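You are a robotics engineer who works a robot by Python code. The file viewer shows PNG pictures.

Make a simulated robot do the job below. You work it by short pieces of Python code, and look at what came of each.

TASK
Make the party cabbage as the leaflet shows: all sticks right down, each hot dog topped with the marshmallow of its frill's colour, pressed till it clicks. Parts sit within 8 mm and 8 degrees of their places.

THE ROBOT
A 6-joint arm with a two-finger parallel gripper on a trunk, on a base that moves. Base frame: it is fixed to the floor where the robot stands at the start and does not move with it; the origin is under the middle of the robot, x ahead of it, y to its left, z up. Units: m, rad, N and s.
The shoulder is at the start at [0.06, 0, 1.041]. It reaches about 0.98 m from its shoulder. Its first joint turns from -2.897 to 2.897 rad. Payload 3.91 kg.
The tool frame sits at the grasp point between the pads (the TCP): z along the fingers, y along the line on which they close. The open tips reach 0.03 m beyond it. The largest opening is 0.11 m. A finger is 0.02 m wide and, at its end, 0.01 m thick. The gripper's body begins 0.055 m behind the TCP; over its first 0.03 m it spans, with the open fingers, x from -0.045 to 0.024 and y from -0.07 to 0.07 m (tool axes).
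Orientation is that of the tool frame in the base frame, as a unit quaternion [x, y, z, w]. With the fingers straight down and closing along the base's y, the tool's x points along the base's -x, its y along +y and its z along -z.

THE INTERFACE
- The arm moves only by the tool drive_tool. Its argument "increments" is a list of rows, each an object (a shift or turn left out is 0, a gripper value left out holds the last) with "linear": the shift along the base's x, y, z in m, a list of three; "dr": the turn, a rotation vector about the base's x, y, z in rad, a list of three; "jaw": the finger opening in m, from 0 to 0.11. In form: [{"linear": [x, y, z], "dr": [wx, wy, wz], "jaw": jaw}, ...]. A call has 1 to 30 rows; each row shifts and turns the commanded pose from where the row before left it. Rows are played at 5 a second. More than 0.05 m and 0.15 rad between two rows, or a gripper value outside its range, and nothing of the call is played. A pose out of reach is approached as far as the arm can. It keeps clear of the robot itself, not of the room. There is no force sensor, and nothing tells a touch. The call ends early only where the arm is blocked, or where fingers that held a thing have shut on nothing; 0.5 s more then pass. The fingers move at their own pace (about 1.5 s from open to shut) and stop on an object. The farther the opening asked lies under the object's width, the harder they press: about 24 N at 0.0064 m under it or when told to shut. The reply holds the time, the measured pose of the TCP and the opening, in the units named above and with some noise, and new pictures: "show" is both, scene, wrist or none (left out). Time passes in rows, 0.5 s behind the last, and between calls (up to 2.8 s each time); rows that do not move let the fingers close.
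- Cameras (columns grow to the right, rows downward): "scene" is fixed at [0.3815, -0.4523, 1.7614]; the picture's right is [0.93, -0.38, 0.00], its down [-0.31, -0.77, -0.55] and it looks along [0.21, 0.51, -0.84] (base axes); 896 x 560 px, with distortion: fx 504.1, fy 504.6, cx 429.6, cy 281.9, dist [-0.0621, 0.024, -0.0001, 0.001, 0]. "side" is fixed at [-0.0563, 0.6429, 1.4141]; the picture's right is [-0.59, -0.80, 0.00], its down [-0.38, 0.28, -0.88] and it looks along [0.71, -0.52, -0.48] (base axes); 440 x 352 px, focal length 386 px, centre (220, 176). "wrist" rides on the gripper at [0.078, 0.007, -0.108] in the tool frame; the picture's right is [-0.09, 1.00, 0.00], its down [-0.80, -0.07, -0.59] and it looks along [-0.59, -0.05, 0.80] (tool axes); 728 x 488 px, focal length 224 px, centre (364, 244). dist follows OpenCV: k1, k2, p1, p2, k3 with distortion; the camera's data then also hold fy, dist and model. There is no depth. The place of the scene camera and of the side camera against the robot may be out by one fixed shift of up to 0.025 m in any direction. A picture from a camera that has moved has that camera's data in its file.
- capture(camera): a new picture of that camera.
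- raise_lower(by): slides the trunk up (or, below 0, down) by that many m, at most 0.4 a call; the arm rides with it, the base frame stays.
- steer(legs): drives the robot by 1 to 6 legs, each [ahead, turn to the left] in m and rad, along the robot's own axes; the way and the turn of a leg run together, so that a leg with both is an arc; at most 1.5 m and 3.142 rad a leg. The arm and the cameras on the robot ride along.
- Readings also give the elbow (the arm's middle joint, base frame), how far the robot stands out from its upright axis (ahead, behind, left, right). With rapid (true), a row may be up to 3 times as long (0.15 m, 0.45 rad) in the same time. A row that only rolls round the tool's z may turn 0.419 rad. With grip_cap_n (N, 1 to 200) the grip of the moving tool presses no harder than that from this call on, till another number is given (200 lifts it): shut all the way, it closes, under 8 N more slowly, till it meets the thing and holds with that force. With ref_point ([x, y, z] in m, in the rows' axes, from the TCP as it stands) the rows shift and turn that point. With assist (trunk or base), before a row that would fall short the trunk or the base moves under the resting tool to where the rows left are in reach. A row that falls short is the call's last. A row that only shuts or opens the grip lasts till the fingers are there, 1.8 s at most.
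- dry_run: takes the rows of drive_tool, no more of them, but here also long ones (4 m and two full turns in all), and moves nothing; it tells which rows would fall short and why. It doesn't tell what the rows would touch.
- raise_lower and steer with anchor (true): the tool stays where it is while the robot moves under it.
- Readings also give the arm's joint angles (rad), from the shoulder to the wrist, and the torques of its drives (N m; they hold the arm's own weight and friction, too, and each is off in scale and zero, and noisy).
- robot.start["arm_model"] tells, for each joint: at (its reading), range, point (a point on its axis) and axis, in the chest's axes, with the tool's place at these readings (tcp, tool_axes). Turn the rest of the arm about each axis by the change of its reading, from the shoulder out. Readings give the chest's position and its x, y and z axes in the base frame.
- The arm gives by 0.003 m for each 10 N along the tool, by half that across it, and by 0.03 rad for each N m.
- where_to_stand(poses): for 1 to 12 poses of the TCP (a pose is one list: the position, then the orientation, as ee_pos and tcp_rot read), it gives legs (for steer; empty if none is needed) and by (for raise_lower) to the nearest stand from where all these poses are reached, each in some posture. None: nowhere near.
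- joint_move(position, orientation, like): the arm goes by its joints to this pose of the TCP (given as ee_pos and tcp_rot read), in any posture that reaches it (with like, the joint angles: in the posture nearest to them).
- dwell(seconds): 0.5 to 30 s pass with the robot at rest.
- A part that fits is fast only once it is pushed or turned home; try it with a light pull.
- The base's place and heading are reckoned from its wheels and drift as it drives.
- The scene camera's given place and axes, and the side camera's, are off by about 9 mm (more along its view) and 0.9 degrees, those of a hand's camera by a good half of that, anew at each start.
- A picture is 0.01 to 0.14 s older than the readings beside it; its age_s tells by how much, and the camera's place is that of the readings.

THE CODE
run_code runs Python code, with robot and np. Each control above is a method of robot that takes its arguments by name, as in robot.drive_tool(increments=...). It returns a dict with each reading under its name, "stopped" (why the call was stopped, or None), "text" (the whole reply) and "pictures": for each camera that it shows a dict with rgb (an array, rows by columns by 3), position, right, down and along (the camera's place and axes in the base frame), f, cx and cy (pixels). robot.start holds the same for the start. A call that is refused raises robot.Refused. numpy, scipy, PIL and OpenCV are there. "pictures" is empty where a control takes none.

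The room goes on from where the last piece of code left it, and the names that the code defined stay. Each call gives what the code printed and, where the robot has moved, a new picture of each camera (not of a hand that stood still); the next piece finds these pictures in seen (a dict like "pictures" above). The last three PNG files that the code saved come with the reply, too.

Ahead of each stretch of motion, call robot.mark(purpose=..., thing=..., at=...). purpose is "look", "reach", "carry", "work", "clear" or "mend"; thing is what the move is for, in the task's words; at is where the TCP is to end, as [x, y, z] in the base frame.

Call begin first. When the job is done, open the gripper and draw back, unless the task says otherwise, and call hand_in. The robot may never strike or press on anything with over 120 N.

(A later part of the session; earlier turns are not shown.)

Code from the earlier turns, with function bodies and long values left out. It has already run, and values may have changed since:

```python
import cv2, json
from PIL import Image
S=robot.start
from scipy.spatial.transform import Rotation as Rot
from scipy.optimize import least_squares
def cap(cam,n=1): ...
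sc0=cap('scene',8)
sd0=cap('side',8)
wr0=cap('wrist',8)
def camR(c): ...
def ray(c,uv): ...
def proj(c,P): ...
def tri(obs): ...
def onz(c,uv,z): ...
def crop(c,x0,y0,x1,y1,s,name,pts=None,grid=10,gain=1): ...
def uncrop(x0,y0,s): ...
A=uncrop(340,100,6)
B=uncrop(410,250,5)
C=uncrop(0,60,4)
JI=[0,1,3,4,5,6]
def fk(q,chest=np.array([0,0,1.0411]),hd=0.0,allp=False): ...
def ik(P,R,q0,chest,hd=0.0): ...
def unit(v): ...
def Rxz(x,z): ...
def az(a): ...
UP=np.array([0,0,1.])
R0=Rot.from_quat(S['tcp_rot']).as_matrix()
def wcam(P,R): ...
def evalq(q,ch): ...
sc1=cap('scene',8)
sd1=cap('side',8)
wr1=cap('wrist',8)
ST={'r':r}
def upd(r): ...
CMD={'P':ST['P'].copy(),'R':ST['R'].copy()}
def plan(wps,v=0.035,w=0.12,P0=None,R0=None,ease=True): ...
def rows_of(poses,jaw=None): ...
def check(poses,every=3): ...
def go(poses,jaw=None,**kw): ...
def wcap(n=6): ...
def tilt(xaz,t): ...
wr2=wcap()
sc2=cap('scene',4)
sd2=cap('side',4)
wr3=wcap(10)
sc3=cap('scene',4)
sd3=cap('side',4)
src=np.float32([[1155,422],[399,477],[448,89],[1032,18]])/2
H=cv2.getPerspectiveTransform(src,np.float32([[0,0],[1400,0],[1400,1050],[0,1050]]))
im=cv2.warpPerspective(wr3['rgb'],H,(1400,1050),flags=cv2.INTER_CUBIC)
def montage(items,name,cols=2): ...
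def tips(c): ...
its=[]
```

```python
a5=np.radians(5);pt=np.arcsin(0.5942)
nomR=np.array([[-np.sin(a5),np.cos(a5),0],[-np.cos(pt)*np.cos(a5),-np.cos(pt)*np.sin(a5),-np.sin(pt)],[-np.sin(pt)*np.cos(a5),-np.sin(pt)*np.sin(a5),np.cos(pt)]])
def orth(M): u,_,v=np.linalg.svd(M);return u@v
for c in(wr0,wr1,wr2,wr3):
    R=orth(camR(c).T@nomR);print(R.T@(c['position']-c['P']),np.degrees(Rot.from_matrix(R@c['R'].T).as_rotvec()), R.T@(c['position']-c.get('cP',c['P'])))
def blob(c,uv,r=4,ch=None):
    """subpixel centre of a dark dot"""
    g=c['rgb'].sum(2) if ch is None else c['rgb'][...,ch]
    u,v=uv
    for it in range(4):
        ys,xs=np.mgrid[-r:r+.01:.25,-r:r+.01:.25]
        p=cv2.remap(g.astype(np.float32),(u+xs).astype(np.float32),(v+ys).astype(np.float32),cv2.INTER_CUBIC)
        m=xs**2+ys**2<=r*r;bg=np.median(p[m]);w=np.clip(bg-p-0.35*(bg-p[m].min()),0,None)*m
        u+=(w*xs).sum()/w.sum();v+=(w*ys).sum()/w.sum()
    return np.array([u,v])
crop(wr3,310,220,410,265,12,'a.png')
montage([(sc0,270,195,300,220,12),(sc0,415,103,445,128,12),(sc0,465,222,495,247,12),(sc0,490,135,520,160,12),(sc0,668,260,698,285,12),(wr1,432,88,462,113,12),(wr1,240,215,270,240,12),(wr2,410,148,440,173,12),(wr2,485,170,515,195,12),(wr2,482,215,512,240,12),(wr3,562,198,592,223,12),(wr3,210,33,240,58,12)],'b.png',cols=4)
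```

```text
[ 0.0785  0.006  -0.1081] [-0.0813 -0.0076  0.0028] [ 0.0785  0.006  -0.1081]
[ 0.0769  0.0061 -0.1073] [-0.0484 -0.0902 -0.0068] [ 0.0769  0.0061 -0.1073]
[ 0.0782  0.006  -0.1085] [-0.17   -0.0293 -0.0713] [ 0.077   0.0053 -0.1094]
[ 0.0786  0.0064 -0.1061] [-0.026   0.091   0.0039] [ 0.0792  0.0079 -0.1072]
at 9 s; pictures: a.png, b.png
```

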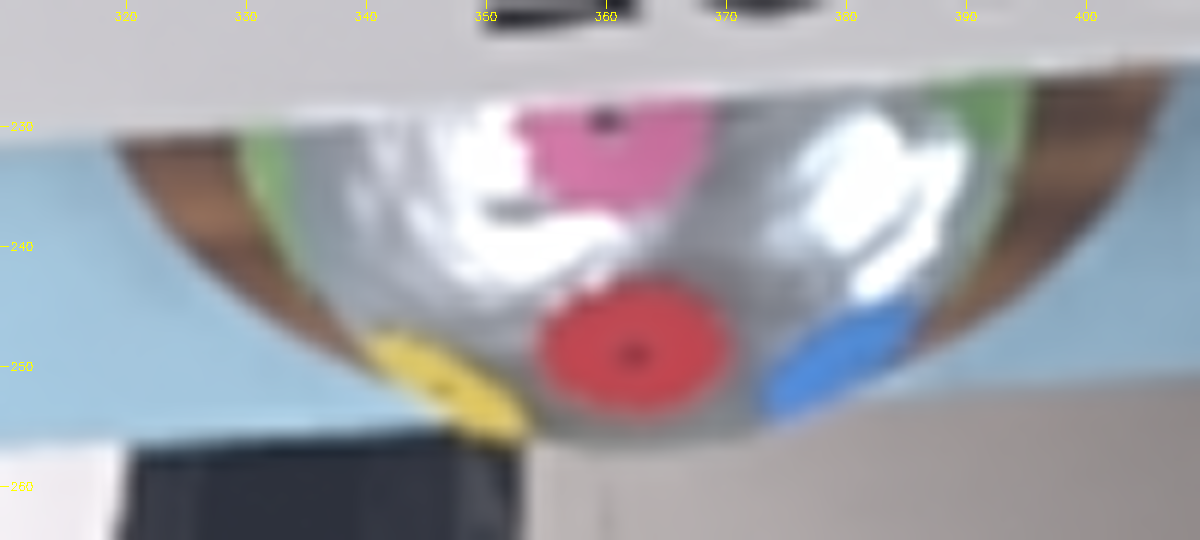

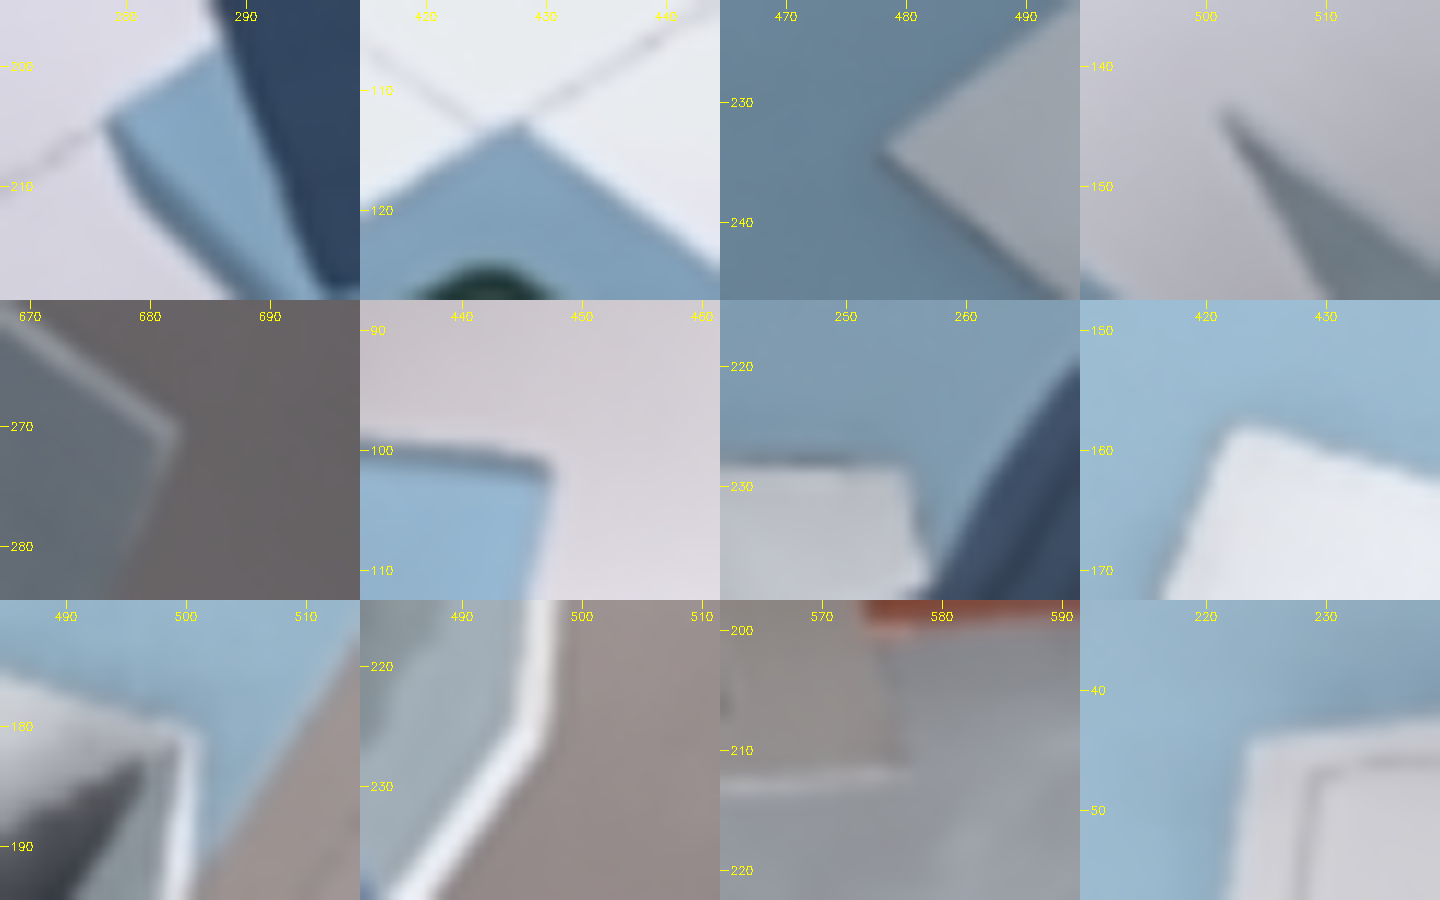

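```python
from scipy.sparse import lil_matrix
nomp=np.array([0.0779,0.0068,-0.1078])
def toolpose(c):
    R=orth(camR(c).T@nomR);return c['position']-R@nomp,R
V={'w1':wr1,'w2':wr2,'w3':wr3}
OBS=[] # (cam, view or None, point, uv, sigma); points that start with 't_' are in the tool frame
def ob(cam,pt,uv,s=0.5,view=None):
    if cam not in('sc','sd'): view=cam;cam='w'
    OBS.append((cam,view,pt,np.array(uv,float),s))
W1a=uncrop(275,150,8);W1b=uncrop(0,85,6);W2c=uncrop(350,0,6);W2a=uncrop(280,155,8);W3b=uncrop(10,65,5);W3a=uncrop(310,220,12)
for cam,c,pt_,uv,s in[('sc',sc0,'red',B(382,236),.3),('sc',sc0,'yellow',B(268,227),.3),('sc',sc0,'pink',B(457,187),.3),('sc',sc0,'blue',B(411,353),.3),('sd',sd0,'red',C(1055,418),.5),('sd',sd0,'yellow',C(1056,466),.3),
 ('w1',wr1,'red',W1b(651,549),.3),('w1',wr1,'yellow',W1b(791,461),.3),('w2',wr2,'red',W2a(378,625),.3),('w2',wr2,'yellow',W2a(322,452),.3),('w2',wr2,'pink',W2a(554,634),.3),('w3',wr3,'red',W3a(634,354),.3),('w3',wr3,'pink',W3a(605,122),.4)]:
    b=blob(c,uv,2.5,ch=2 if pt_=='blue' else 0);print(cam,pt_,b-uv);ob(cam,pt_,b if np.linalg.norm(b-uv)<0.8 else uv,s)
ob('w1','pink',W1b(781,675),.6);ob('w1','blue',W1b(509,449),.8);ob('w2','blue',W2a(289,697),.6);ob('w3','yellow',W3a(444,388),.5);ob('w3','blue',W3a(842,366),.8)
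for k,l in {'h1L':[('sc',A(553,198),1),('sd',C(166,744),.6),('w1',W1a(824,1054),.7),('w3',W3b(154,167),.6)],
 'h1S':[('sd',C(371,862),.6),('w1',W1a(884,645),.6),('w3',W3b(607,632),.6)],
 'h2L':[('sd',C(494,825),.6),('w1',W1a(702,543),.6),('w3',W3b(783,682),.8)],
 'h2S':[('sc',A(617,314),1),('sd',C(305,698),.6),('w1',W1a(624,981),.6),('w2',W2c(1296,94),.8),('w3',W3b(461,255),.6)],
 'h3L':[('sc',A(822,395),1),('sd',C(396,608),.6),('w1',W1a(355,1033),.7),('w2',W2c(1137,577),.6),('w3',W3b(649,108),.6)],
 'h3S':[('sc',A(522,601),.7),('sd',C(595,696),.6),('w1',W1a(321,612),.6),('w2',W2c(586,381),.6)],
 'blockhole':[('sc',A(292,713),.7),('sd',C(745,734),.6),('w1',W1a(282,275),.7),('w2',W2c(191,208),.7)],
 'blkA':[('sc',A(294,794),.7),('sd',C(819,727),.7),('w1',W1a(151,150),.6),('w2',W2c(47,323),.6)],
 'blkB':[('sc',A(402,718),.7),('w1',W1a(179,372),.6),('w2',W2c(260,394),.6)],
 'blkC':[('sc',A(191,712),.7),('sd',C(753,780),.7),('w1',W1a(395,165),.7)],
 'leafbase':[('sc',(477.7,233.9),.6),('sd',C(727,585),.8),('w1',(255.2,228.2),.6),('w2',(422.3,157.3),.6)],
 'leafTL':[('sc',(501,143.2),1),('sd',C(655,217),1),('w2',(496,226),1),('w3',W3b(947,868),1.5)],
 'leafTR':[('sc',(682,270.5),1),('sd',C(985,79),1),('w3',(577.3,212),1.5)],
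 'leafBL':[('sd',C(528,508),1),('w2',(501,180.3),.8),('w3',(223.5,44),.8)],
 'tabNL':[('sc',(278.8,204.5),.8),('w1',(447.3,103),.8),('w3',W3b(860,1002),.8)],
 'mblue':[('sc',B(825,617),.7),('sd',C(1121,395),.8),('w1',W1b(311,556),.8),('w2',W2a(434,997),.7)],
 'mpink':[('sc',B(784,724),.7),('sd',C(1180,400),.8),('w1',W1b(148,412),.8),('w2',W2a(303,1006),.7)],
 'myellow':[('sc',B(738,858),.7),('sd',C(1253,406),.8),('w2',W2a(149,1020),.7)],
 'balloon':[('sc',A(271,430),1),('sd',C(727,500),1),('w3',W3b(933,1088),1.5),('w1',W1a(130,595),1.5)]}.items():
    for cam,uv,s in l: ob(cam,k,uv,s)
# finger tips
ob('sc','t_R',uncrop(243,80,6)(491,259),1,'w1');ob('sc','t_L',uncrop(243,80,6)(234,108),1,'w1')
ob('sd','t_R',uncrop(123,123,6)(475,55),1,'w1');ob('sd','t_L',uncrop(123,123,6)(250,222),1,'w1')
ob('sc','t_R',uncrop(372,116,6)(263,305),1,'w2');ob('sc','t_L',uncrop(372,116,6)(458,48),1,'w2')
ob('sd','t_R',uncrop(161,63,6)(502,172),1,'w2');ob('sd','t_L',uncrop(161,63,6)(179,150),1,'w2')
ob('sc','t_L',uncrop(548,130,6)(512,272),1,'w3');ob('sc','t_R',uncrop(548,130,6)(190,62),1,'w3')
ob('sd','t_R',uncrop(135,43,6)(252,202),1,'w3');ob('sd','t_L',uncrop(135,43,6)(405,153),1,'w3')
ob('w1','t_c1',(282,218),.4);ob('w1','t_c2',(289,239),.4);ob('w1','t_c3',(437.3,206.4),.4);ob('w1','t_c4',(434.6,229),.4)
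PRI={'t_R':([0,-.06,.03],.0005),'t_L':([0,.06,.03],.0005),'t_c1':([.01,-.055,.03],.0005),'t_c2':([-.01,-.055,.03],.0005),'t_c3':([.01,.055,.03],.0005),'t_c4':([-.01,.055,.03],.0005)}
CAL={'sc':np.zeros(6),'sd':np.zeros(6),'w':np.zeros(6)};PT={};DV={};EXTRA=[]
def fixcam(name,x=None,img=None):
    c0={'sc':sc0,'sd':sd0}[name];x=CAL[name] if x is None else x
    M=orth(camR(c0))@Rot.from_rotvec(x[3:]).as_matrix().T;c={k:c0[k] for k in('f','fy','cx','cy','dist') if k in c0}
    c.update(position=c0['position']+x[:3],right=M[0],down=M[1],along=M[2],rgb=(c0 if img is None else img)['rgb']);return c
def wcam(P,R,x=None,img=None):
    x=CAL['w'] if x is None else x
    M=nomR@Rot.from_rotvec(x[3:]).as_matrix().T@R.T
    return dict(position=P+R@(nomp+x[:3]),right=M[0],down=M[1],along=M[2],f=224.,cx=363.5,cy=243.5,rgb=None if img is None else img['rgb'])
def WC(c): return wcam(*toolpose(c),img=c)
def TC(c=None): return wcam(np.zeros(3),np.eye(3),img=c)
def BA(verbose=1.5,sp=0.0004,sr=0.0012):
    pts=sorted({o[2] for o in OBS});vs=sorted(V);TP={v:toolpose(V[v]) for v in vs}
    for p in pts:
        if p in PT: continue
        if p in PRI: PT[p]=np.array(PRI[p][0],float);continue
        PT[p]=tri([(fixcam(o[0]) if o[0]!='w' else WC(V[o[1]]),o[3]) for o in OBS if o[2]==p])[0]
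    x0=np.r_[CAL['sc'],CAL['sd'],CAL['w'],np.concatenate([DV.get(v,np.zeros(6)) for v in vs]),np.concatenate([PT[p] for p in pts])]
    o1=18+6*len(vs);pi={p:i for i,p in enumerate(pts)}
    G={}
    for i,o in enumerate(OBS): G.setdefault((o[0],o[1],o[2].startswith('t_')),[]).append(i)
    G={k:(np.array(l),np.array([pi[OBS[i][2]] for i in l])) for k,l in G.items()}
    UV=np.array([o[3] for o in OBS]);SG=np.array([o[4] for o in OBS])[:,None]
    def f(x):
        X=x[o1:].reshape(-1,3);tp={}
        for i,v in enumerate(vs):
            d=x[18+6*i:24+6*i];tp[v]=(TP[v][0]+d[:3],Rot.from_rotvec(d[3:]).as_matrix()@TP[v][1])
        cs={'sc':fixcam('sc',x[:6]),'sd':fixcam('sd',x[6:12]),'w':wcam(np.zeros(3),np.eye(3),x[12:18])}
        E=np.zeros_like(UV)
        for (cam,v,t),(ii,jj) in G.items():
            Y=X[jj]
            if cam=='w' and not t: Y=(Y-tp[v][0])@tp[v][1]
            if cam!='w' and t: Y=Y@tp[v][1].T+tp[v][0]
            E[ii]=proj(cs[cam],Y)
        res=[((E-UV)/SG).ravel(),x[:12]/np.tile([.02]*3+[.02]*3,2),x[12:18]/np.array([.005]*3+[.008]*3),x[18:o1]/np.tile([sp]*3+[sr]*3,len(vs))]
        for p,(m,s) in PRI.items():
            if p in pi: res.append((X[pi[p]]-m)/s)
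        for g in EXTRA: res.append(np.atleast_1d(g(lambda n:X[pi[n]])))
        return np.concatenate(res)
    s=least_squares(f,x0,loss='soft_l1',f_scale=2,x_scale=0.001,max_nfev=30);x=s.x
    CAL.update(sc=x[:6],sd=x[6:12],w=x[12:18])
    for i,v in enumerate(vs): DV[v]=x[18+6*i:24+6*i]
    for p in pts: PT[p]=x[o1+3*pi[p]:o1+3*pi[p]+3]
    sd=np.sqrt(np.diag(np.linalg.inv(s.jac.T@s.jac)));BA.sd={p:sd[o1+3*pi[p]:o1+3*pi[p]+3]*1000 for p in pts}
    e=s.fun[:2*len(OBS)].reshape(-1,2)
    print('rms',np.sqrt((e**2).mean()),'w',CAL['w']*1000,'+-',sd[12:18]*1000)
    for o,ee in zip(OBS,e):
        if np.abs(ee).max()>verbose: print('  res',o[:3],np.round(ee*o[4],1))
BA();print(CAL,DV)
for p in PT: print(p,PT[p],np.round(BA.sd[p],1))
```

```text
sc red [-0.0768  0.2408]
sc yellow [-0.006  -0.2465]
sc pink [-0.0063  0.016 ]
sc blue [-0.043  -0.0741]
sd red [-0.3719 -0.7405]
sd yellow [-0.1232 -0.0496]
w1 red [-0.2228  0.0463]
w1 yellow [-0.0767  0.1087]
w2 red [0.0087 0.0878]
w2 yellow [ 0.0703 -0.0706]
w2 pink [-0.1365 -0.0477]
w3 red [-0.0072  0.0753]
w3 pink [ 0.118  -0.0917]
rms 0.39459388952549823 w [ 6.018   4.7584 -3.9154  5.5044 10.7311  0.9571] +- [0.5983 0.4642 0.6627 1.316  1.855  2.0838]
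  res ('sc', None, 'blkA') [-1.3  0.9]
{'sc': array([-0.0154,  0.0018,  0.0086, -0.0117,  0.0155, -0.0072]), 'sd': array([ 0.0067,  0.0175, -0.02  , -0.0022,  0.0012, -0.0042]), 'w': array([ 0.006 ,  0.0048, -0.0039,  0.0055,  0.0107,  0.001 ])} {'w1': array([-0.0001, -0.0002,  0.0002, -0.0005, -0.    , -0.001 ]), 'w2': array([ 0.0002,  0.0004, -0.0005,  0.0007, -0.    ,  0.0007]), 'w3': array([-0.0001, -0.0001,  0.0003, -0.0001,  0.0005,  0.0001])}
balloon [0.5658 0.3034 0.9903] [1.7 1.4 1.8]
blkA [0.5436 0.2623 0.8371] [0.9 0.8 1.9]
blkB [0.5991 0.2828 0.8373] [1.  0.9 2.5]
blkC [0.5234 0.3192 0.8373] [1.3 1.1 2.1]
blockhole [0.5608 0.3014 0.8382] [0.9 0.8 1.8]
blue [ 0.6491 -0.0634  0.8924] [0.9 0.8 1.3]
h1L [0.7843 0.5655 0.8127] [1.3 1.5 1.7]
h1S [0.6152 0.5044 0.8122] [1.4 1.2 1.8]
h2L [0.6044 0.4385 0.8116] [1.5 1.1 2. ]
h2S [0.7793 0.4829 0.8131] [1.1 1.2 1.7]
h3L [0.8445 0.4016 0.8127] [1.  1.1 1.6]
h3S [0.674  0.3396 0.8135] [1.2 0.9 2. ]
leafBL [0.9321 0.266  0.803 ] [1.1 1.3 2.4]
leafTL [0.7908 0.2138 1.0635] [1.4 1.  1.4]
leafTR [ 0.9329 -0.1798  1.0638] [1.4 1.7 1.6]
leafbase [0.7504 0.2007 0.8014] [1.3 1.  2.3]
mblue [ 0.7705 -0.2053  0.8262] [1.4 1.5 2. ]
mpink [ 0.7324 -0.2377  0.8265] [1.4 1.5 1.9]
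myellow [ 0.6888 -0.2771  0.8268] [1.6 1.6 2.5]
pink [ 0.6997 -0.0025  0.8928] [0.7 0.7 1.2]
red [ 0.6563 -0.0187  0.9069] [0.7 0.6 1.1]
t_L [-0.0001  0.06    0.0301] [0.5 0.5 0.5]
t_R [ 0.     -0.0601  0.0301] [0.5 0.5 0.5]
t_c1 [ 0.0097 -0.055   0.0298] [0.4 0.4 0.5]
t_c2 [-0.0094 -0.0553  0.0302] [0.4 0.4 0.5]
t_c3 [0.0097 0.0554 0.0297] [0.4 0.4 0.5]
t_c4 [-0.0095  0.0555  0.0302] [0.4 0.4 0.5]
tabNL [0.3265 0.4904 0.7958] [1.5 2.  3.3]
yellow [0.6212 0.0109 0.8926] [0.7 0.6 1.1]
at 9 s; pictures: none, as the robot has not moved
```

```python
n20=az(20);t20=az(110)
def rect(c,o,ex,ey,w,h,res):
    xs=(np.arange(int(w/res))*res-w/2);ys=(np.arange(int(h/res))*res-h/2)
    G=o+xs[None,:,None]*ex+ys[:,None,None]*ey;uv=proj(c,G).astype(np.float32)
    return np.clip(cv2.remap(c['rgb'].astype(np.float32),uv[...,0],uv[...,1],cv2.INTER_CUBIC),0,255)
def ticks(a,res,step=0.01):
    a=np.ascontiguousarray(a.astype(np.uint8));h,w=a.shape[:2]
    for i in range(-30,31):
        for j in range(-30,31):
            cv2.circle(a,(int(round(w/2+i*step/res)),int(round(h/2+j*step/res))),2 if i==j==0 else 1 if (i%5==0 and j%5==0) else 0,(255,255,255),-1)
    return a
o=(PT['h2L']+PT['h2S'])/2;o[2]=0.807
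ims=[ticks(rect(c,o,n20,-t20,0.28,0.28,0.0004),0.0004) for c in(fixcam('sc'),fixcam('sd'),WC(wr1),WC(wr3))]
Image.fromarray(np.vstack([np.hstack(ims[:2]),np.hstack(ims[2:])])).save('a.png')
o=(PT['h3L']+PT['h3S'])/2;o[2]=0.807
ims=[ticks(rect(c,o,n20,-t20,0.28,0.07,0.00025),0.00025) for c in(fixcam('sc'),fixcam('sd'),WC(wr1),WC(wr2))]
Image.fromarray(np.vstack(ims)).save('b.png')
for h in('h1','h2','h3'):
    d=PT[h+'L']-PT[h+'S'];print(h,np.linalg.norm(d),np.degrees(np.arctan2(d[1],d[0])))
c=fixcam('sd',img=sd0);P,R=np.array(S['ee_pos']),R0
a=ticks(rect(c,P+UP*0.08,R[:,0],-UP,0.3,0.3,0.0005),0.0005)
P,R=toolpose(wr1);b=ticks(rect(fixcam('sc',img=sc1),P+UP*0.1,R[:,0],-UP,0.3,0.3,0.0005),0.0005);a=ticks(rect(fixcam('sd',img=sd1),P+UP*0.1,R[:,0],-UP,0.3,0.3,0.0005),0.0005)
P,R=toolpose(wr2);d=ticks(rect(fixcam('sd',img=sd2),P+UP*0.1,R[:,1],-UP,0.3,0.3,0.0005),0.0005);e=ticks(rect(fixcam('sc',img=sc2),P+UP*0.1,R[:,0],-UP,0.3,0.3,0.0005),0.0005)
Image.fromarray(np.vstack([np.hstack([a,b]),np.hstack([d,e])])).save('c.png')
```

```text
h1 0.17980365257244055 19.87674297090355
h2 0.1804720410146931 -165.7644618915054
h3 0.1814183078972596 19.993626500708665
at 9 s; pictures: a.png, b.png, c.png
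```

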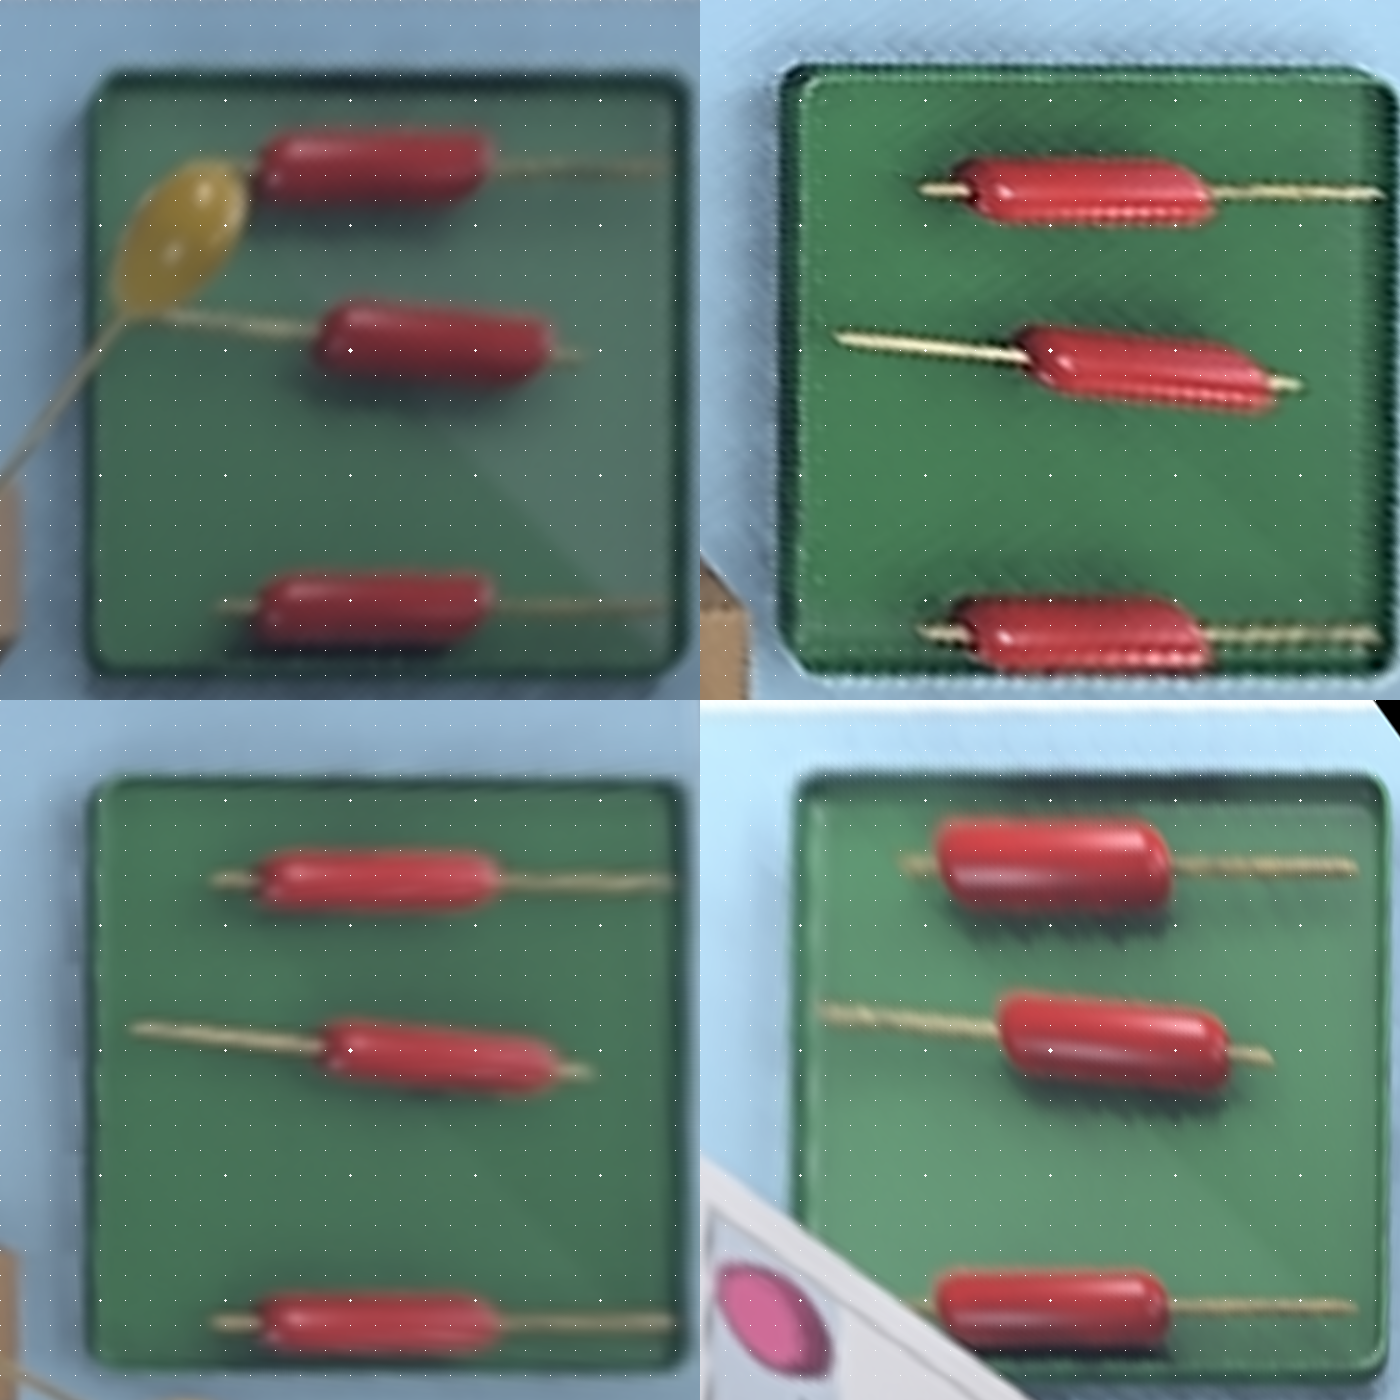

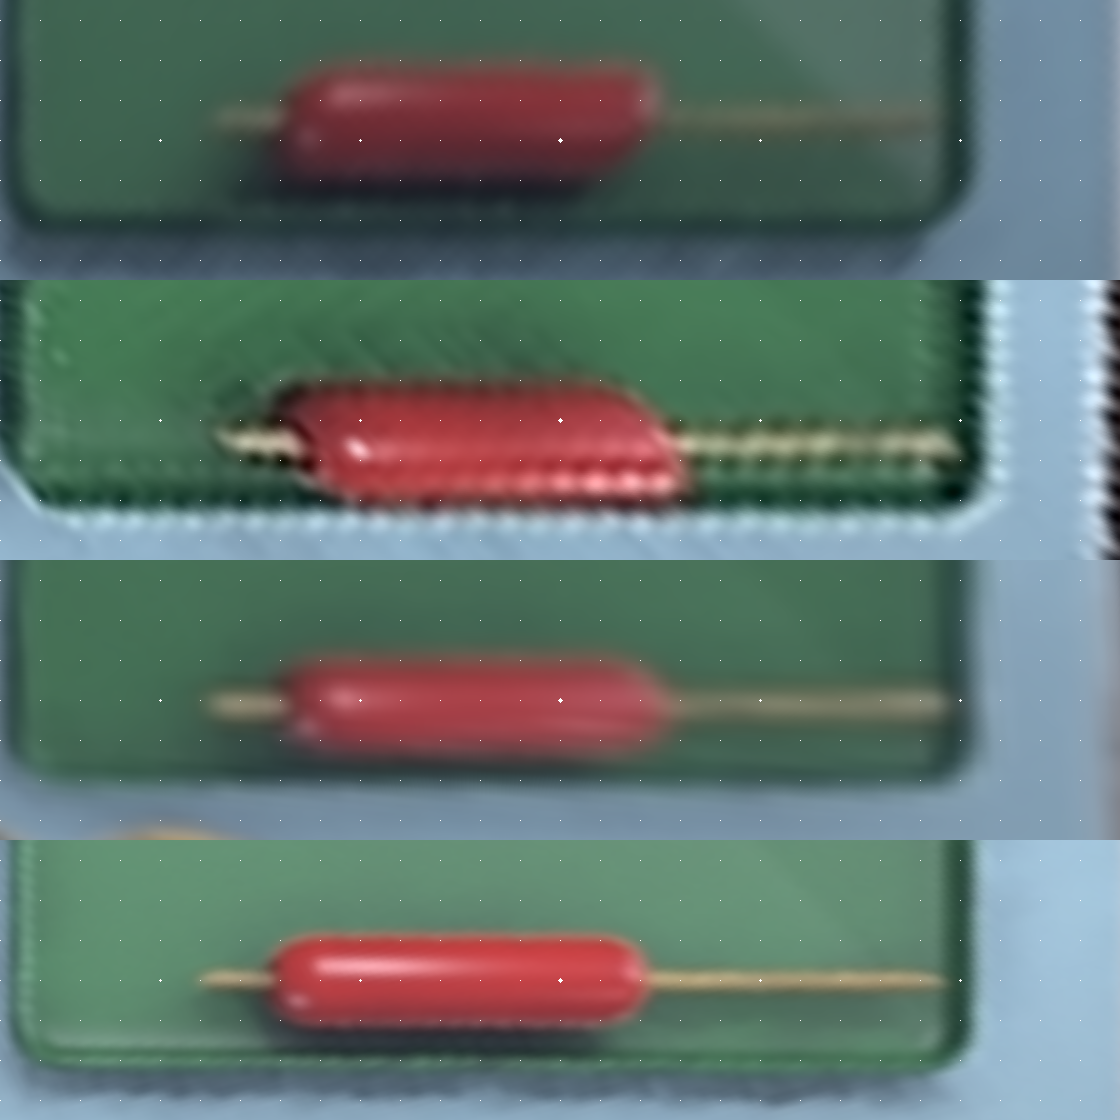

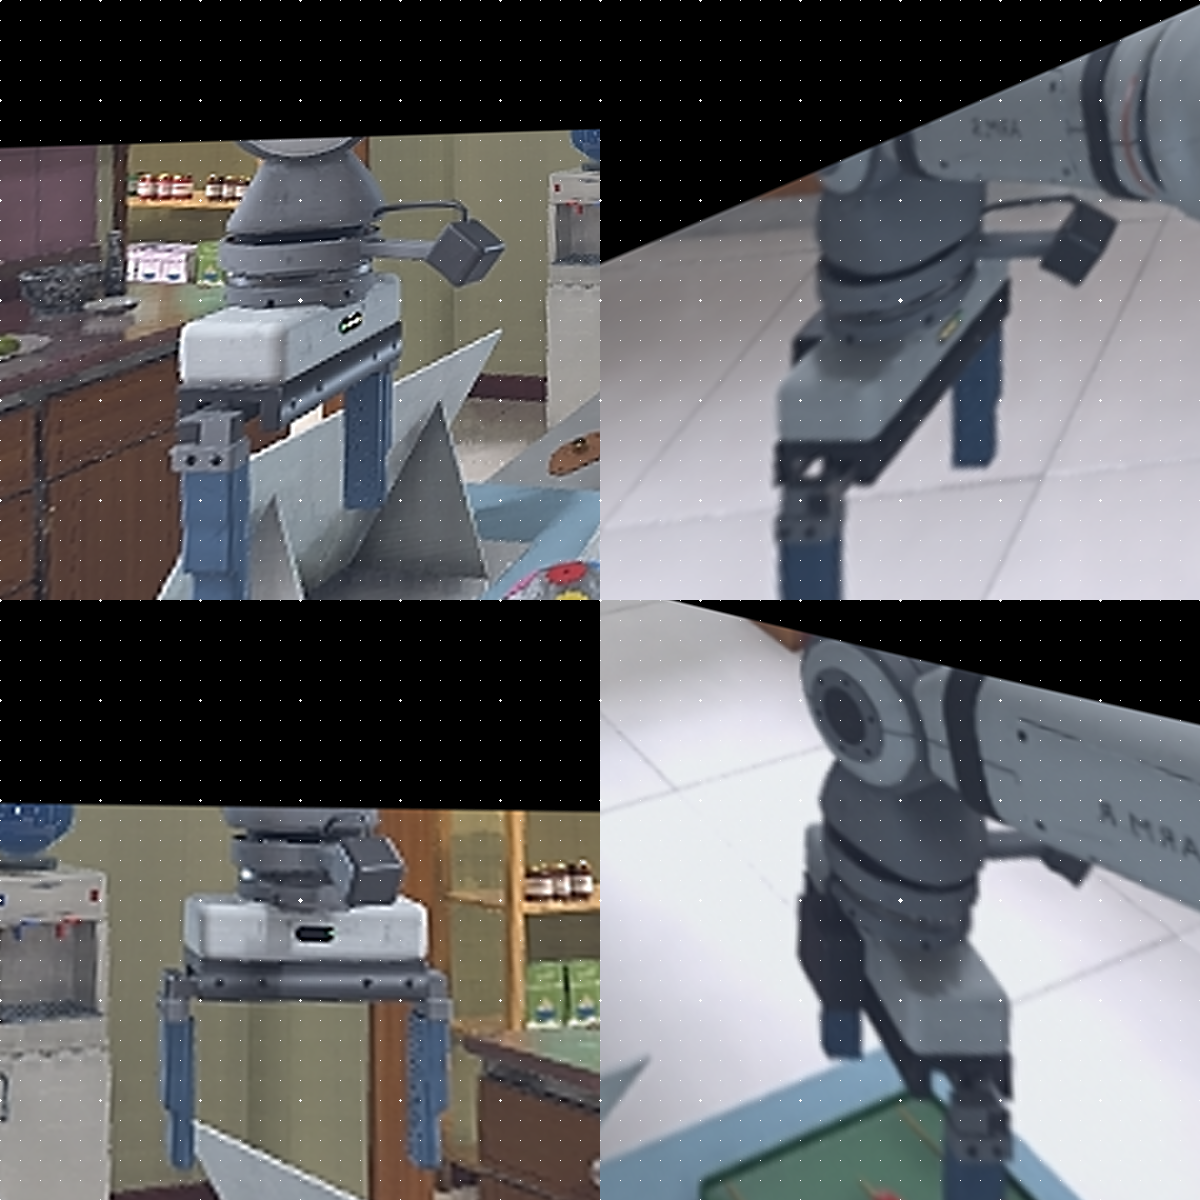

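```python
AZ={'pink':20.3,'yellow':140.3,'blue':260.3}
def axis(k): return UP.copy() if k=='red' else az(AZ[k])*np.sin(np.radians(35))+UP*np.cos(np.radians(35))
def seg_d(P,a,b):
    t=np.clip((P-a)@(b-a)/((b-a)@(b-a)),0,1);return np.linalg.norm(P-a-t[:,None]*(b-a),axis=1)
def rect_d(P,a,e1,e2):
    s=np.clip((P-a)@e1/(e1@e1),0,1);t=np.clip((P-a)@e2/(e2@e2),0,1);return np.linalg.norm(P-a-s[:,None]*e1-t[:,None]*e2,axis=1)
def box(x,y,z,n=(3,9,3)): return np.stack(np.meshgrid(np.linspace(*x,n[0]),np.linspace(*y,n[1]),np.linspace(*z,n[2])),-1).reshape(-1,3)
def robot_pts(q,jaw,held=None):
    P,R,J=fk(q,ST['ch'],ST['hd'],True);out={}
    T=lambda X:P+np.asarray(X)@R.T
    out['fing']=(T(np.vstack([box((-.01,.01),(s*jaw/2,s*(jaw/2+.01)),(0,.03),(3,2,4)) for s in(1,-1)]+[box((-.011,.011),(s*jaw/2,s*(jaw/2+.015)),(-.055,0),(3,2,5)) for s in(1,-1)])),0)
    out['body']=(T(box((-.045,.024),(-.066,.066),(-.1,-.055),(5,9,3))),0)
    out['cam']=(T([[.088,.01,-.122],[.06,.007,-.125]]),.024)
    out['wrist']=(T([[0,0,z] for z in(-.13,-.16,-.205)]),.05)
    out['fore']=(np.array([J[3]+(J[4]-J[3])*t for t in np.linspace(0,1,8)]+[J[2]]),.06)
    out['upper']=(np.array([J[1]+(J[2]-J[1])*t for t in np.linspace(0.2,1,8)]),.065)
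    if held is not None: out['held']=(T(held[0]),held[1])
    return out
OBST={'balloon':lambda P:np.minimum(np.linalg.norm(P-PT['balloon'],axis=1)-.022,seg_d(P,PT['blockhole'],PT['balloon'])-.002),
 'block':lambda P:np.linalg.norm(P-PT['blockhole']+UP*.02,axis=1)-.046,
 'leaf':lambda P:np.minimum(rect_d(P,PT['leafTL'],PT['leafTR']-PT['leafTL'],PT['leafBL']-PT['leafTL']),rect_d(P,PT['leafbase']-t20*.07,-t20*.28,0.75*PT['leafTL']+0.25*PT['leafBL']-PT['leafbase'])),
 'table':lambda P:P[:,2]-0.802,'cabbage':lambda P:np.linalg.norm(P-PT['red']+UP*.08,axis=1)-.08}
def check(poses,jaw=0.05,held=None,every=4,q=None,show=0.05):
    q=ST['q'] if q is None else q;best={}
    for i,(p,R) in enumerate(poses):
        q2,e=ik(p,R,q,ST['ch'],ST['hd']);dq=np.abs(q2-q).max();q=q2
        if i%every==0 or i==len(poses)-1 or e>1e-3 or dq>0.35: print(i,p,np.round(q[JI],2),'ERR %.3f'%e if e>1e-3 else '','JUMP %.2f'%dq if dq>0.35 else '')
        for a,(X,r_) in robot_pts(q,jaw,held).items():
            for b,g in OBST.items():
                d=(g(X)-r_).min()
                if d<best.get((a,b),(9,))[0]: best[(a,b)]=(d,i)
    print('  near:',', '.join('%s-%s %.0f@%d'%(*k,v[0]*1000,v[1]) for k,v in sorted(best.items(),key=lambda kv:kv[1]) if v[0]<show))
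    return q
def dog_grasp(h,t,g,corner):
    L,S_=PT[h+'L'],PT[h+'S'];d=L-S_;a=np.degrees(np.arctan2(d[1],d[0]));u=az(a);mid=(L+S_)/2
    R=tilt(a,t);G=mid+u*(0.09-g);tr=np.radians(t)
    zt=G[2]-corner+0.03*np.cos(tr)+0.01*np.sin(tr);P=G-R[:,2]*(zt-G[2])/np.cos(tr)
    return P,R,R.T@(mid+u*.09-P),R.T@u
def ins_pose(k,tipT,uT,s,roll=0,H=None,ax=None):
    """pose that puts the held tip s above hole k, on its axis"""
    ax=axis(k) if ax is None else ax;H=PT[k] if H is None else H
    yW=Rot.from_rotvec(ax*np.radians(roll)).apply(az(AZ[k]+90))
    R=Rxz(yW,-ax)@Rxz([0,1,0],uT).T
    return H+ax*s-R@tipT,R
for h,t,g,cn,k,q0 in[('h2',30,.105,.008,'blue',[0,1,0,1,0,1.5,.4]),('h1',30,.105,.008,'pink',[-.4,.7,0,1.5,0,.5,-2.7]),('h3',15,.097,.0045,'yellow',[0,.7,0,1.5,0,.5,-2.7]),('h3',15,.097,.0045,'pink',[0,.7,0,1.5,0,.5,-2.7]),('h1',20,.1,.008,'yellow',[-.4,.7,0,1.5,0,.5,-2.7])]:
    P,R,tipT,uT=dog_grasp(h,t,g,cn);print('==',h,k,tipT,proj(TC(),[tipT,tipT+uT*.015]))
    check([(P,R)],q=np.array(q0))
    for roll in(-40,0,40):
        print(' roll',roll);check([ins_pose(k,tipT,uT,s,roll) for s in(0.02,-.05)],0.02,q=np.array([.7,.2,0,1.7,0,1,{'blue':1.5,'pink':-.5,'yellow':-2.5}[k]]))
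```

```text
== h2 blue [0.0909 0.     0.079 ] [[347.3365  70.6071]
 [345.534   46.5937]]
0 [0.7193 0.4677 0.8353] [-0.15  1.13  1.    0.19  1.5   0.33]  
  near: fing-table 2@0
 roll -40
0 [ 0.6527 -0.1298  1.0158] [ 0.8   0.52  1.69 -0.33  1.51  2.05]  JUMP 0.55
1 [ 0.6595 -0.0902  0.9584] [ 0.72  0.59  1.75 -0.3   1.41  2.15]  
  near: fing-cabbage 45@1
 roll 0
0 [ 0.6389 -0.123   1.0189] [ 0.75  0.2   2.1  -0.58  0.89  1.87]  JUMP 0.58
1 [ 0.6457 -0.0834  0.9615] [ 0.65  0.3   2.16 -0.63  0.79  2.06]  
  near: fing-cabbage 45@1
 roll 40
0 [ 0.6236 -0.1248  1.0158] [ 0.91 -0.01  2.47 -1.31  0.12  2.1 ]  JUMP 1.31
1 [ 0.6304 -0.0853  0.9584] [ 0.77  0.12  2.53 -2.08  0.24  3.  ] ERR 0.007 JUMP 0.90
  near: fing-cabbage 47@1
== h1 pink [0.0909 0.     0.079 ] [[347.3365  70.6071]
 [345.534   46.5937]]
0 [0.6732 0.5253 0.8355] [-0.42  0.76  1.8  -1.16  0.3  -1.49]  JUMP 1.21
  near: fing-table 2@0
 roll -40
0 [0.7554 0.0339 1.0161] [ 0.36  0.26  2.12 -1.05  0.6   1.12]  JUMP 1.62
1 [0.7177 0.02   0.9588] [ 0.38  0.29  2.28 -1.36  0.51  1.47]  
  near: body-leaf 38@0, fing-cabbage 45@1
 roll 0
0 [0.7564 0.0185 1.0192] [ 0.68  0.24  2.05  0.45  0.51 -0.89]  JUMP 0.49
1 [0.7187 0.0046 0.9619] [ 0.73  0.27  2.21  0.7   0.37 -1.2 ]  
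  near: fing-cabbage 45@1
 roll 40
0 [0.7657 0.0062 1.0161] [ 0.85  0.5   1.73  0.68  1.21 -1.54]  JUMP 1.04
1 [ 0.728  -0.0077  0.9588] [ 0.9   0.52  1.88  0.71  1.1  -1.7 ]  
  near: body-leaf 37@0, fing-cabbage 46@1
== h3 yellow [ 0.0937 -0.      0.0531] [[343.7796  62.7694]
 [340.6563  29.5859]]
0 [0.7458 0.3657 0.8401] [-0.07  0.7   1.83 -0.16  0.35 -2.79]  
  near: fing-table 7@0
 roll -40
0 [0.5683 0.0322 1.0063] [ 1.02  0.21  2.3   0.77  1.25 -3.  ] ERR 0.018 JUMP 0.77
1 [0.5992 0.0066 0.9489] [ 1.02  0.4   2.19  0.76  1.19 -3.  ] ERR 0.036 
  near: fing-cabbage 46@1
 roll 0
0 [0.5834 0.0423 1.0099] [ 0.74  0.33  2.04  0.29  1.42 -2.83]  JUMP 0.42
1 [0.6143 0.0167 0.9525] [ 0.77  0.5   1.97  0.27  1.34 -2.88]  
  near: fing-cabbage 37@1
 roll 40
0 [0.5905 0.059  1.0063] [ 0.43  0.47  1.92 -0.14  1.63 -2.77]  JUMP 0.63
1 [0.6214 0.0334 0.9489] [ 0.49  0.62  1.84 -0.18  1.55 -2.79]  
  near: fore-leaf 5@1, wrist-leaf 15@1, fing-cabbage 37@1
== h3 pink [ 0.0937 -0.      0.0531] [[343.7796  62.7694]
 [340.6563  29.5859]]
0 [0.7458 0.3657 0.8401] [-0.07  0.7   1.83 -0.16  0.35 -2.79]  
  near: fing-table 7@0
 roll -40
0 [0.7445 0.0327 1.0064] [ 0.35  0.23  2.31 -1.8   0.55  1.85]  JUMP 2.35
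1 [0.7069 0.0187 0.9491] [ 0.37  0.31  2.46 -2.13  0.63  2.23]  JUMP 0.38
  near: fing-cabbage 38@1
 roll 0
0 [0.7457 0.0146 1.0101] [ 0.75  0.2   2.24  1.32  0.39 -1.79]  JUMP 1.32
1 [0.7081 0.0006 0.9527] [ 0.82  0.27  2.37  1.75  0.42 -2.32]  JUMP 0.52
  near: fing-cabbage 38@1
 roll 40
0 [0.7566 0.     1.0064] [ 0.94  0.5   1.86  0.96  1.19 -1.8 ]  JUMP 1.30
1 [ 0.719  -0.0139  0.9491] [ 0.99  0.55  1.98  0.98  1.13 -1.98]  
  near: fing-cabbage 38@1
== h1 yellow [0.094  0.     0.0593] [[344.5252  62.887 ]
 [341.8359  32.2917]]
0 [0.6823 0.5286 0.8361] [-0.38  0.79  1.67 -0.45  0.41 -2.22]  JUMP 0.48
  near: fing-table 2@0
 roll -40
0 [0.5661 0.0369 1.0083] [ 1.01  0.15  2.34  0.78  1.17 -3.  ] ERR 0.011 JUMP 0.78
1 [0.597  0.0113 0.951 ] [ 1.    0.34  2.24  0.77  1.1  -3.  ] ERR 0.031 
  near: fing-cabbage 47@1
 roll 0
0 [0.5793 0.0457 1.0115] [ 0.72  0.27  2.09  0.27  1.35 -2.81]  JUMP 0.39
1 [0.6102 0.0201 0.9541] [ 0.76  0.44  2.02  0.25  1.26 -2.86]  
  near: fing-cabbage 39@1
 roll 40
0 [0.5855 0.0603 1.0083] [ 0.42  0.42  1.96 -0.16  1.56 -2.76]  JUMP 0.56
1 [0.6164 0.0346 0.951 ] [ 0.47  0.57  1.89 -0.2   1.47 -2.78]  
  near: fore-leaf 23@1, wrist-leaf 33@1, fing-cabbage 39@1
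at 9 s; pictures: none, as the robot has not moved
```

```python
def sync(c):
    """take the hand camera's (noise-free) pose as the commanded one"""
    P,R=toolpose(c);print('sync',np.round((P-CMD['P'])*1000,2),np.round(np.degrees(Rot.from_matrix(R@CMD['R'].T).as_rotvec()),2));CMD['P'],CMD['R']=P,R
sync(wr3)
P,R,tipT,uT=dog_grasp('h2',30,.103,.008)
pre=P+UP*0.05-R[:,2]*0.02
path=plan([((0.80,0.29,1.15),tilt(105,0)),((0.755,0.44,1.02),tilt(170,20)),(pre,R)],w=0.135)
check(path,0.06)
print(robot.dry_run(increments=rows_of(path))['text'],len(path))
```

```text
sync [ 1.5  -0.61 -0.83] [-0.14  0.09 -0.1 ]
0 [0.9114 0.0648 1.154 ] [ 0.48  0.89  0.53 -0.06  1.88  2.73]  
4 [0.8704 0.1477 1.1525] [ 0.35  0.66  0.95 -0.05  1.63  2.35]  
8 [0.8294 0.2306 1.1511] [ 0.21  0.55  1.15 -0.03  1.49  1.97]  
12 [0.7943 0.3089 1.1336] [0.09 0.52 1.24 0.04 1.41 1.57]  
16 [0.7743 0.3757 1.0757] [0.02 0.64 1.2  0.16 1.43 1.11]  
20 [0.7534 0.4395 1.0118] [-0.07  0.82  1.07  0.23  1.53  0.68]  
24 [0.727  0.4696 0.9026] [-0.14  1.06  0.94  0.19  1.63  0.35]  
  near: 
every row is in reach 25
at 9 s; pictures: scene, wrist, side
```

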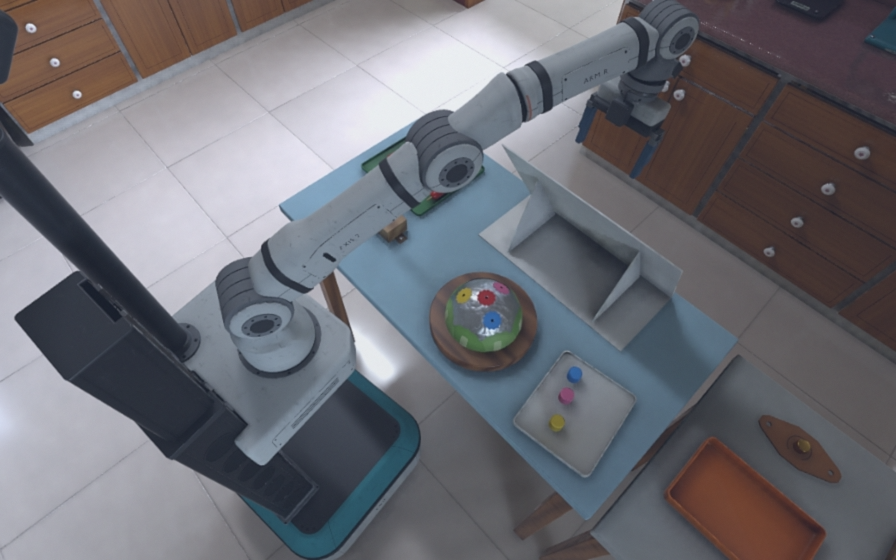

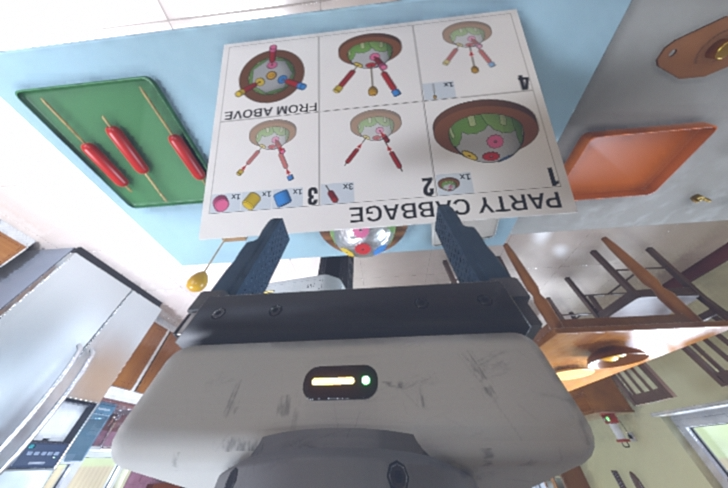

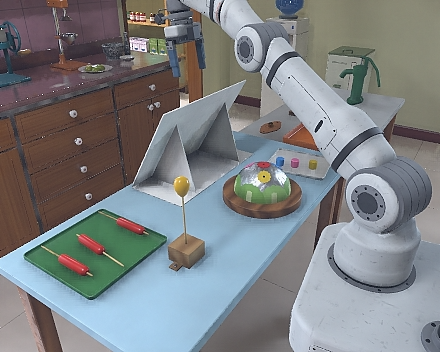

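```python
SC={'w1':sc1,'w2':sc2,'w3':sc3};SD={'w1':sd1,'w2':sd2,'w3':sd3};W={'w1':wr1,'w2':wr2,'w3':wr3}
def snap(name,n=6):
    W[name]=wcap(n);SC[name]=cap('scene',n);SD[name]=cap('side',n)
    P,R=toolpose(W[name]);print(name,'cam-pose minus cmd',np.round((P-CMD['P'])*1000,2),np.round(np.degrees(Rot.from_matrix(R@CMD['R'].T).as_rotvec()),2));return W[name]
robot.mark(purpose="reach",thing="hot dog",at=P.tolist())
go(path,jaw=0.05);c=snap('w4')
pts=proj(WC(c),[PT[k] for k in('h1L','h1S','h2L','h2S','h3L','h3S','blockhole','blkA','blkB','blkC','tabNL')])
crop(c,120,0,560,300,3,'a.png',pts=pts,grid=20)
```

```text
t 14.3 pos [0.7272 0.4692 0.9032] err [ 0.2 -0.4  0.6] mm rot [-0.27  0.11  0.34] w 0.0501 q [-0.14  1.07  0.94  0.19  1.63  0.35] tq [0.66, -28.8, 0.46, -7.49, 0.29, 0.45, 0.04] chz 1.0406
w4 cam-pose minus cmd [-0.4  -1.29 -0.88] [-0.3   0.26  0.34]
at 14 s; pictures: scene, wrist, side, a.png
```

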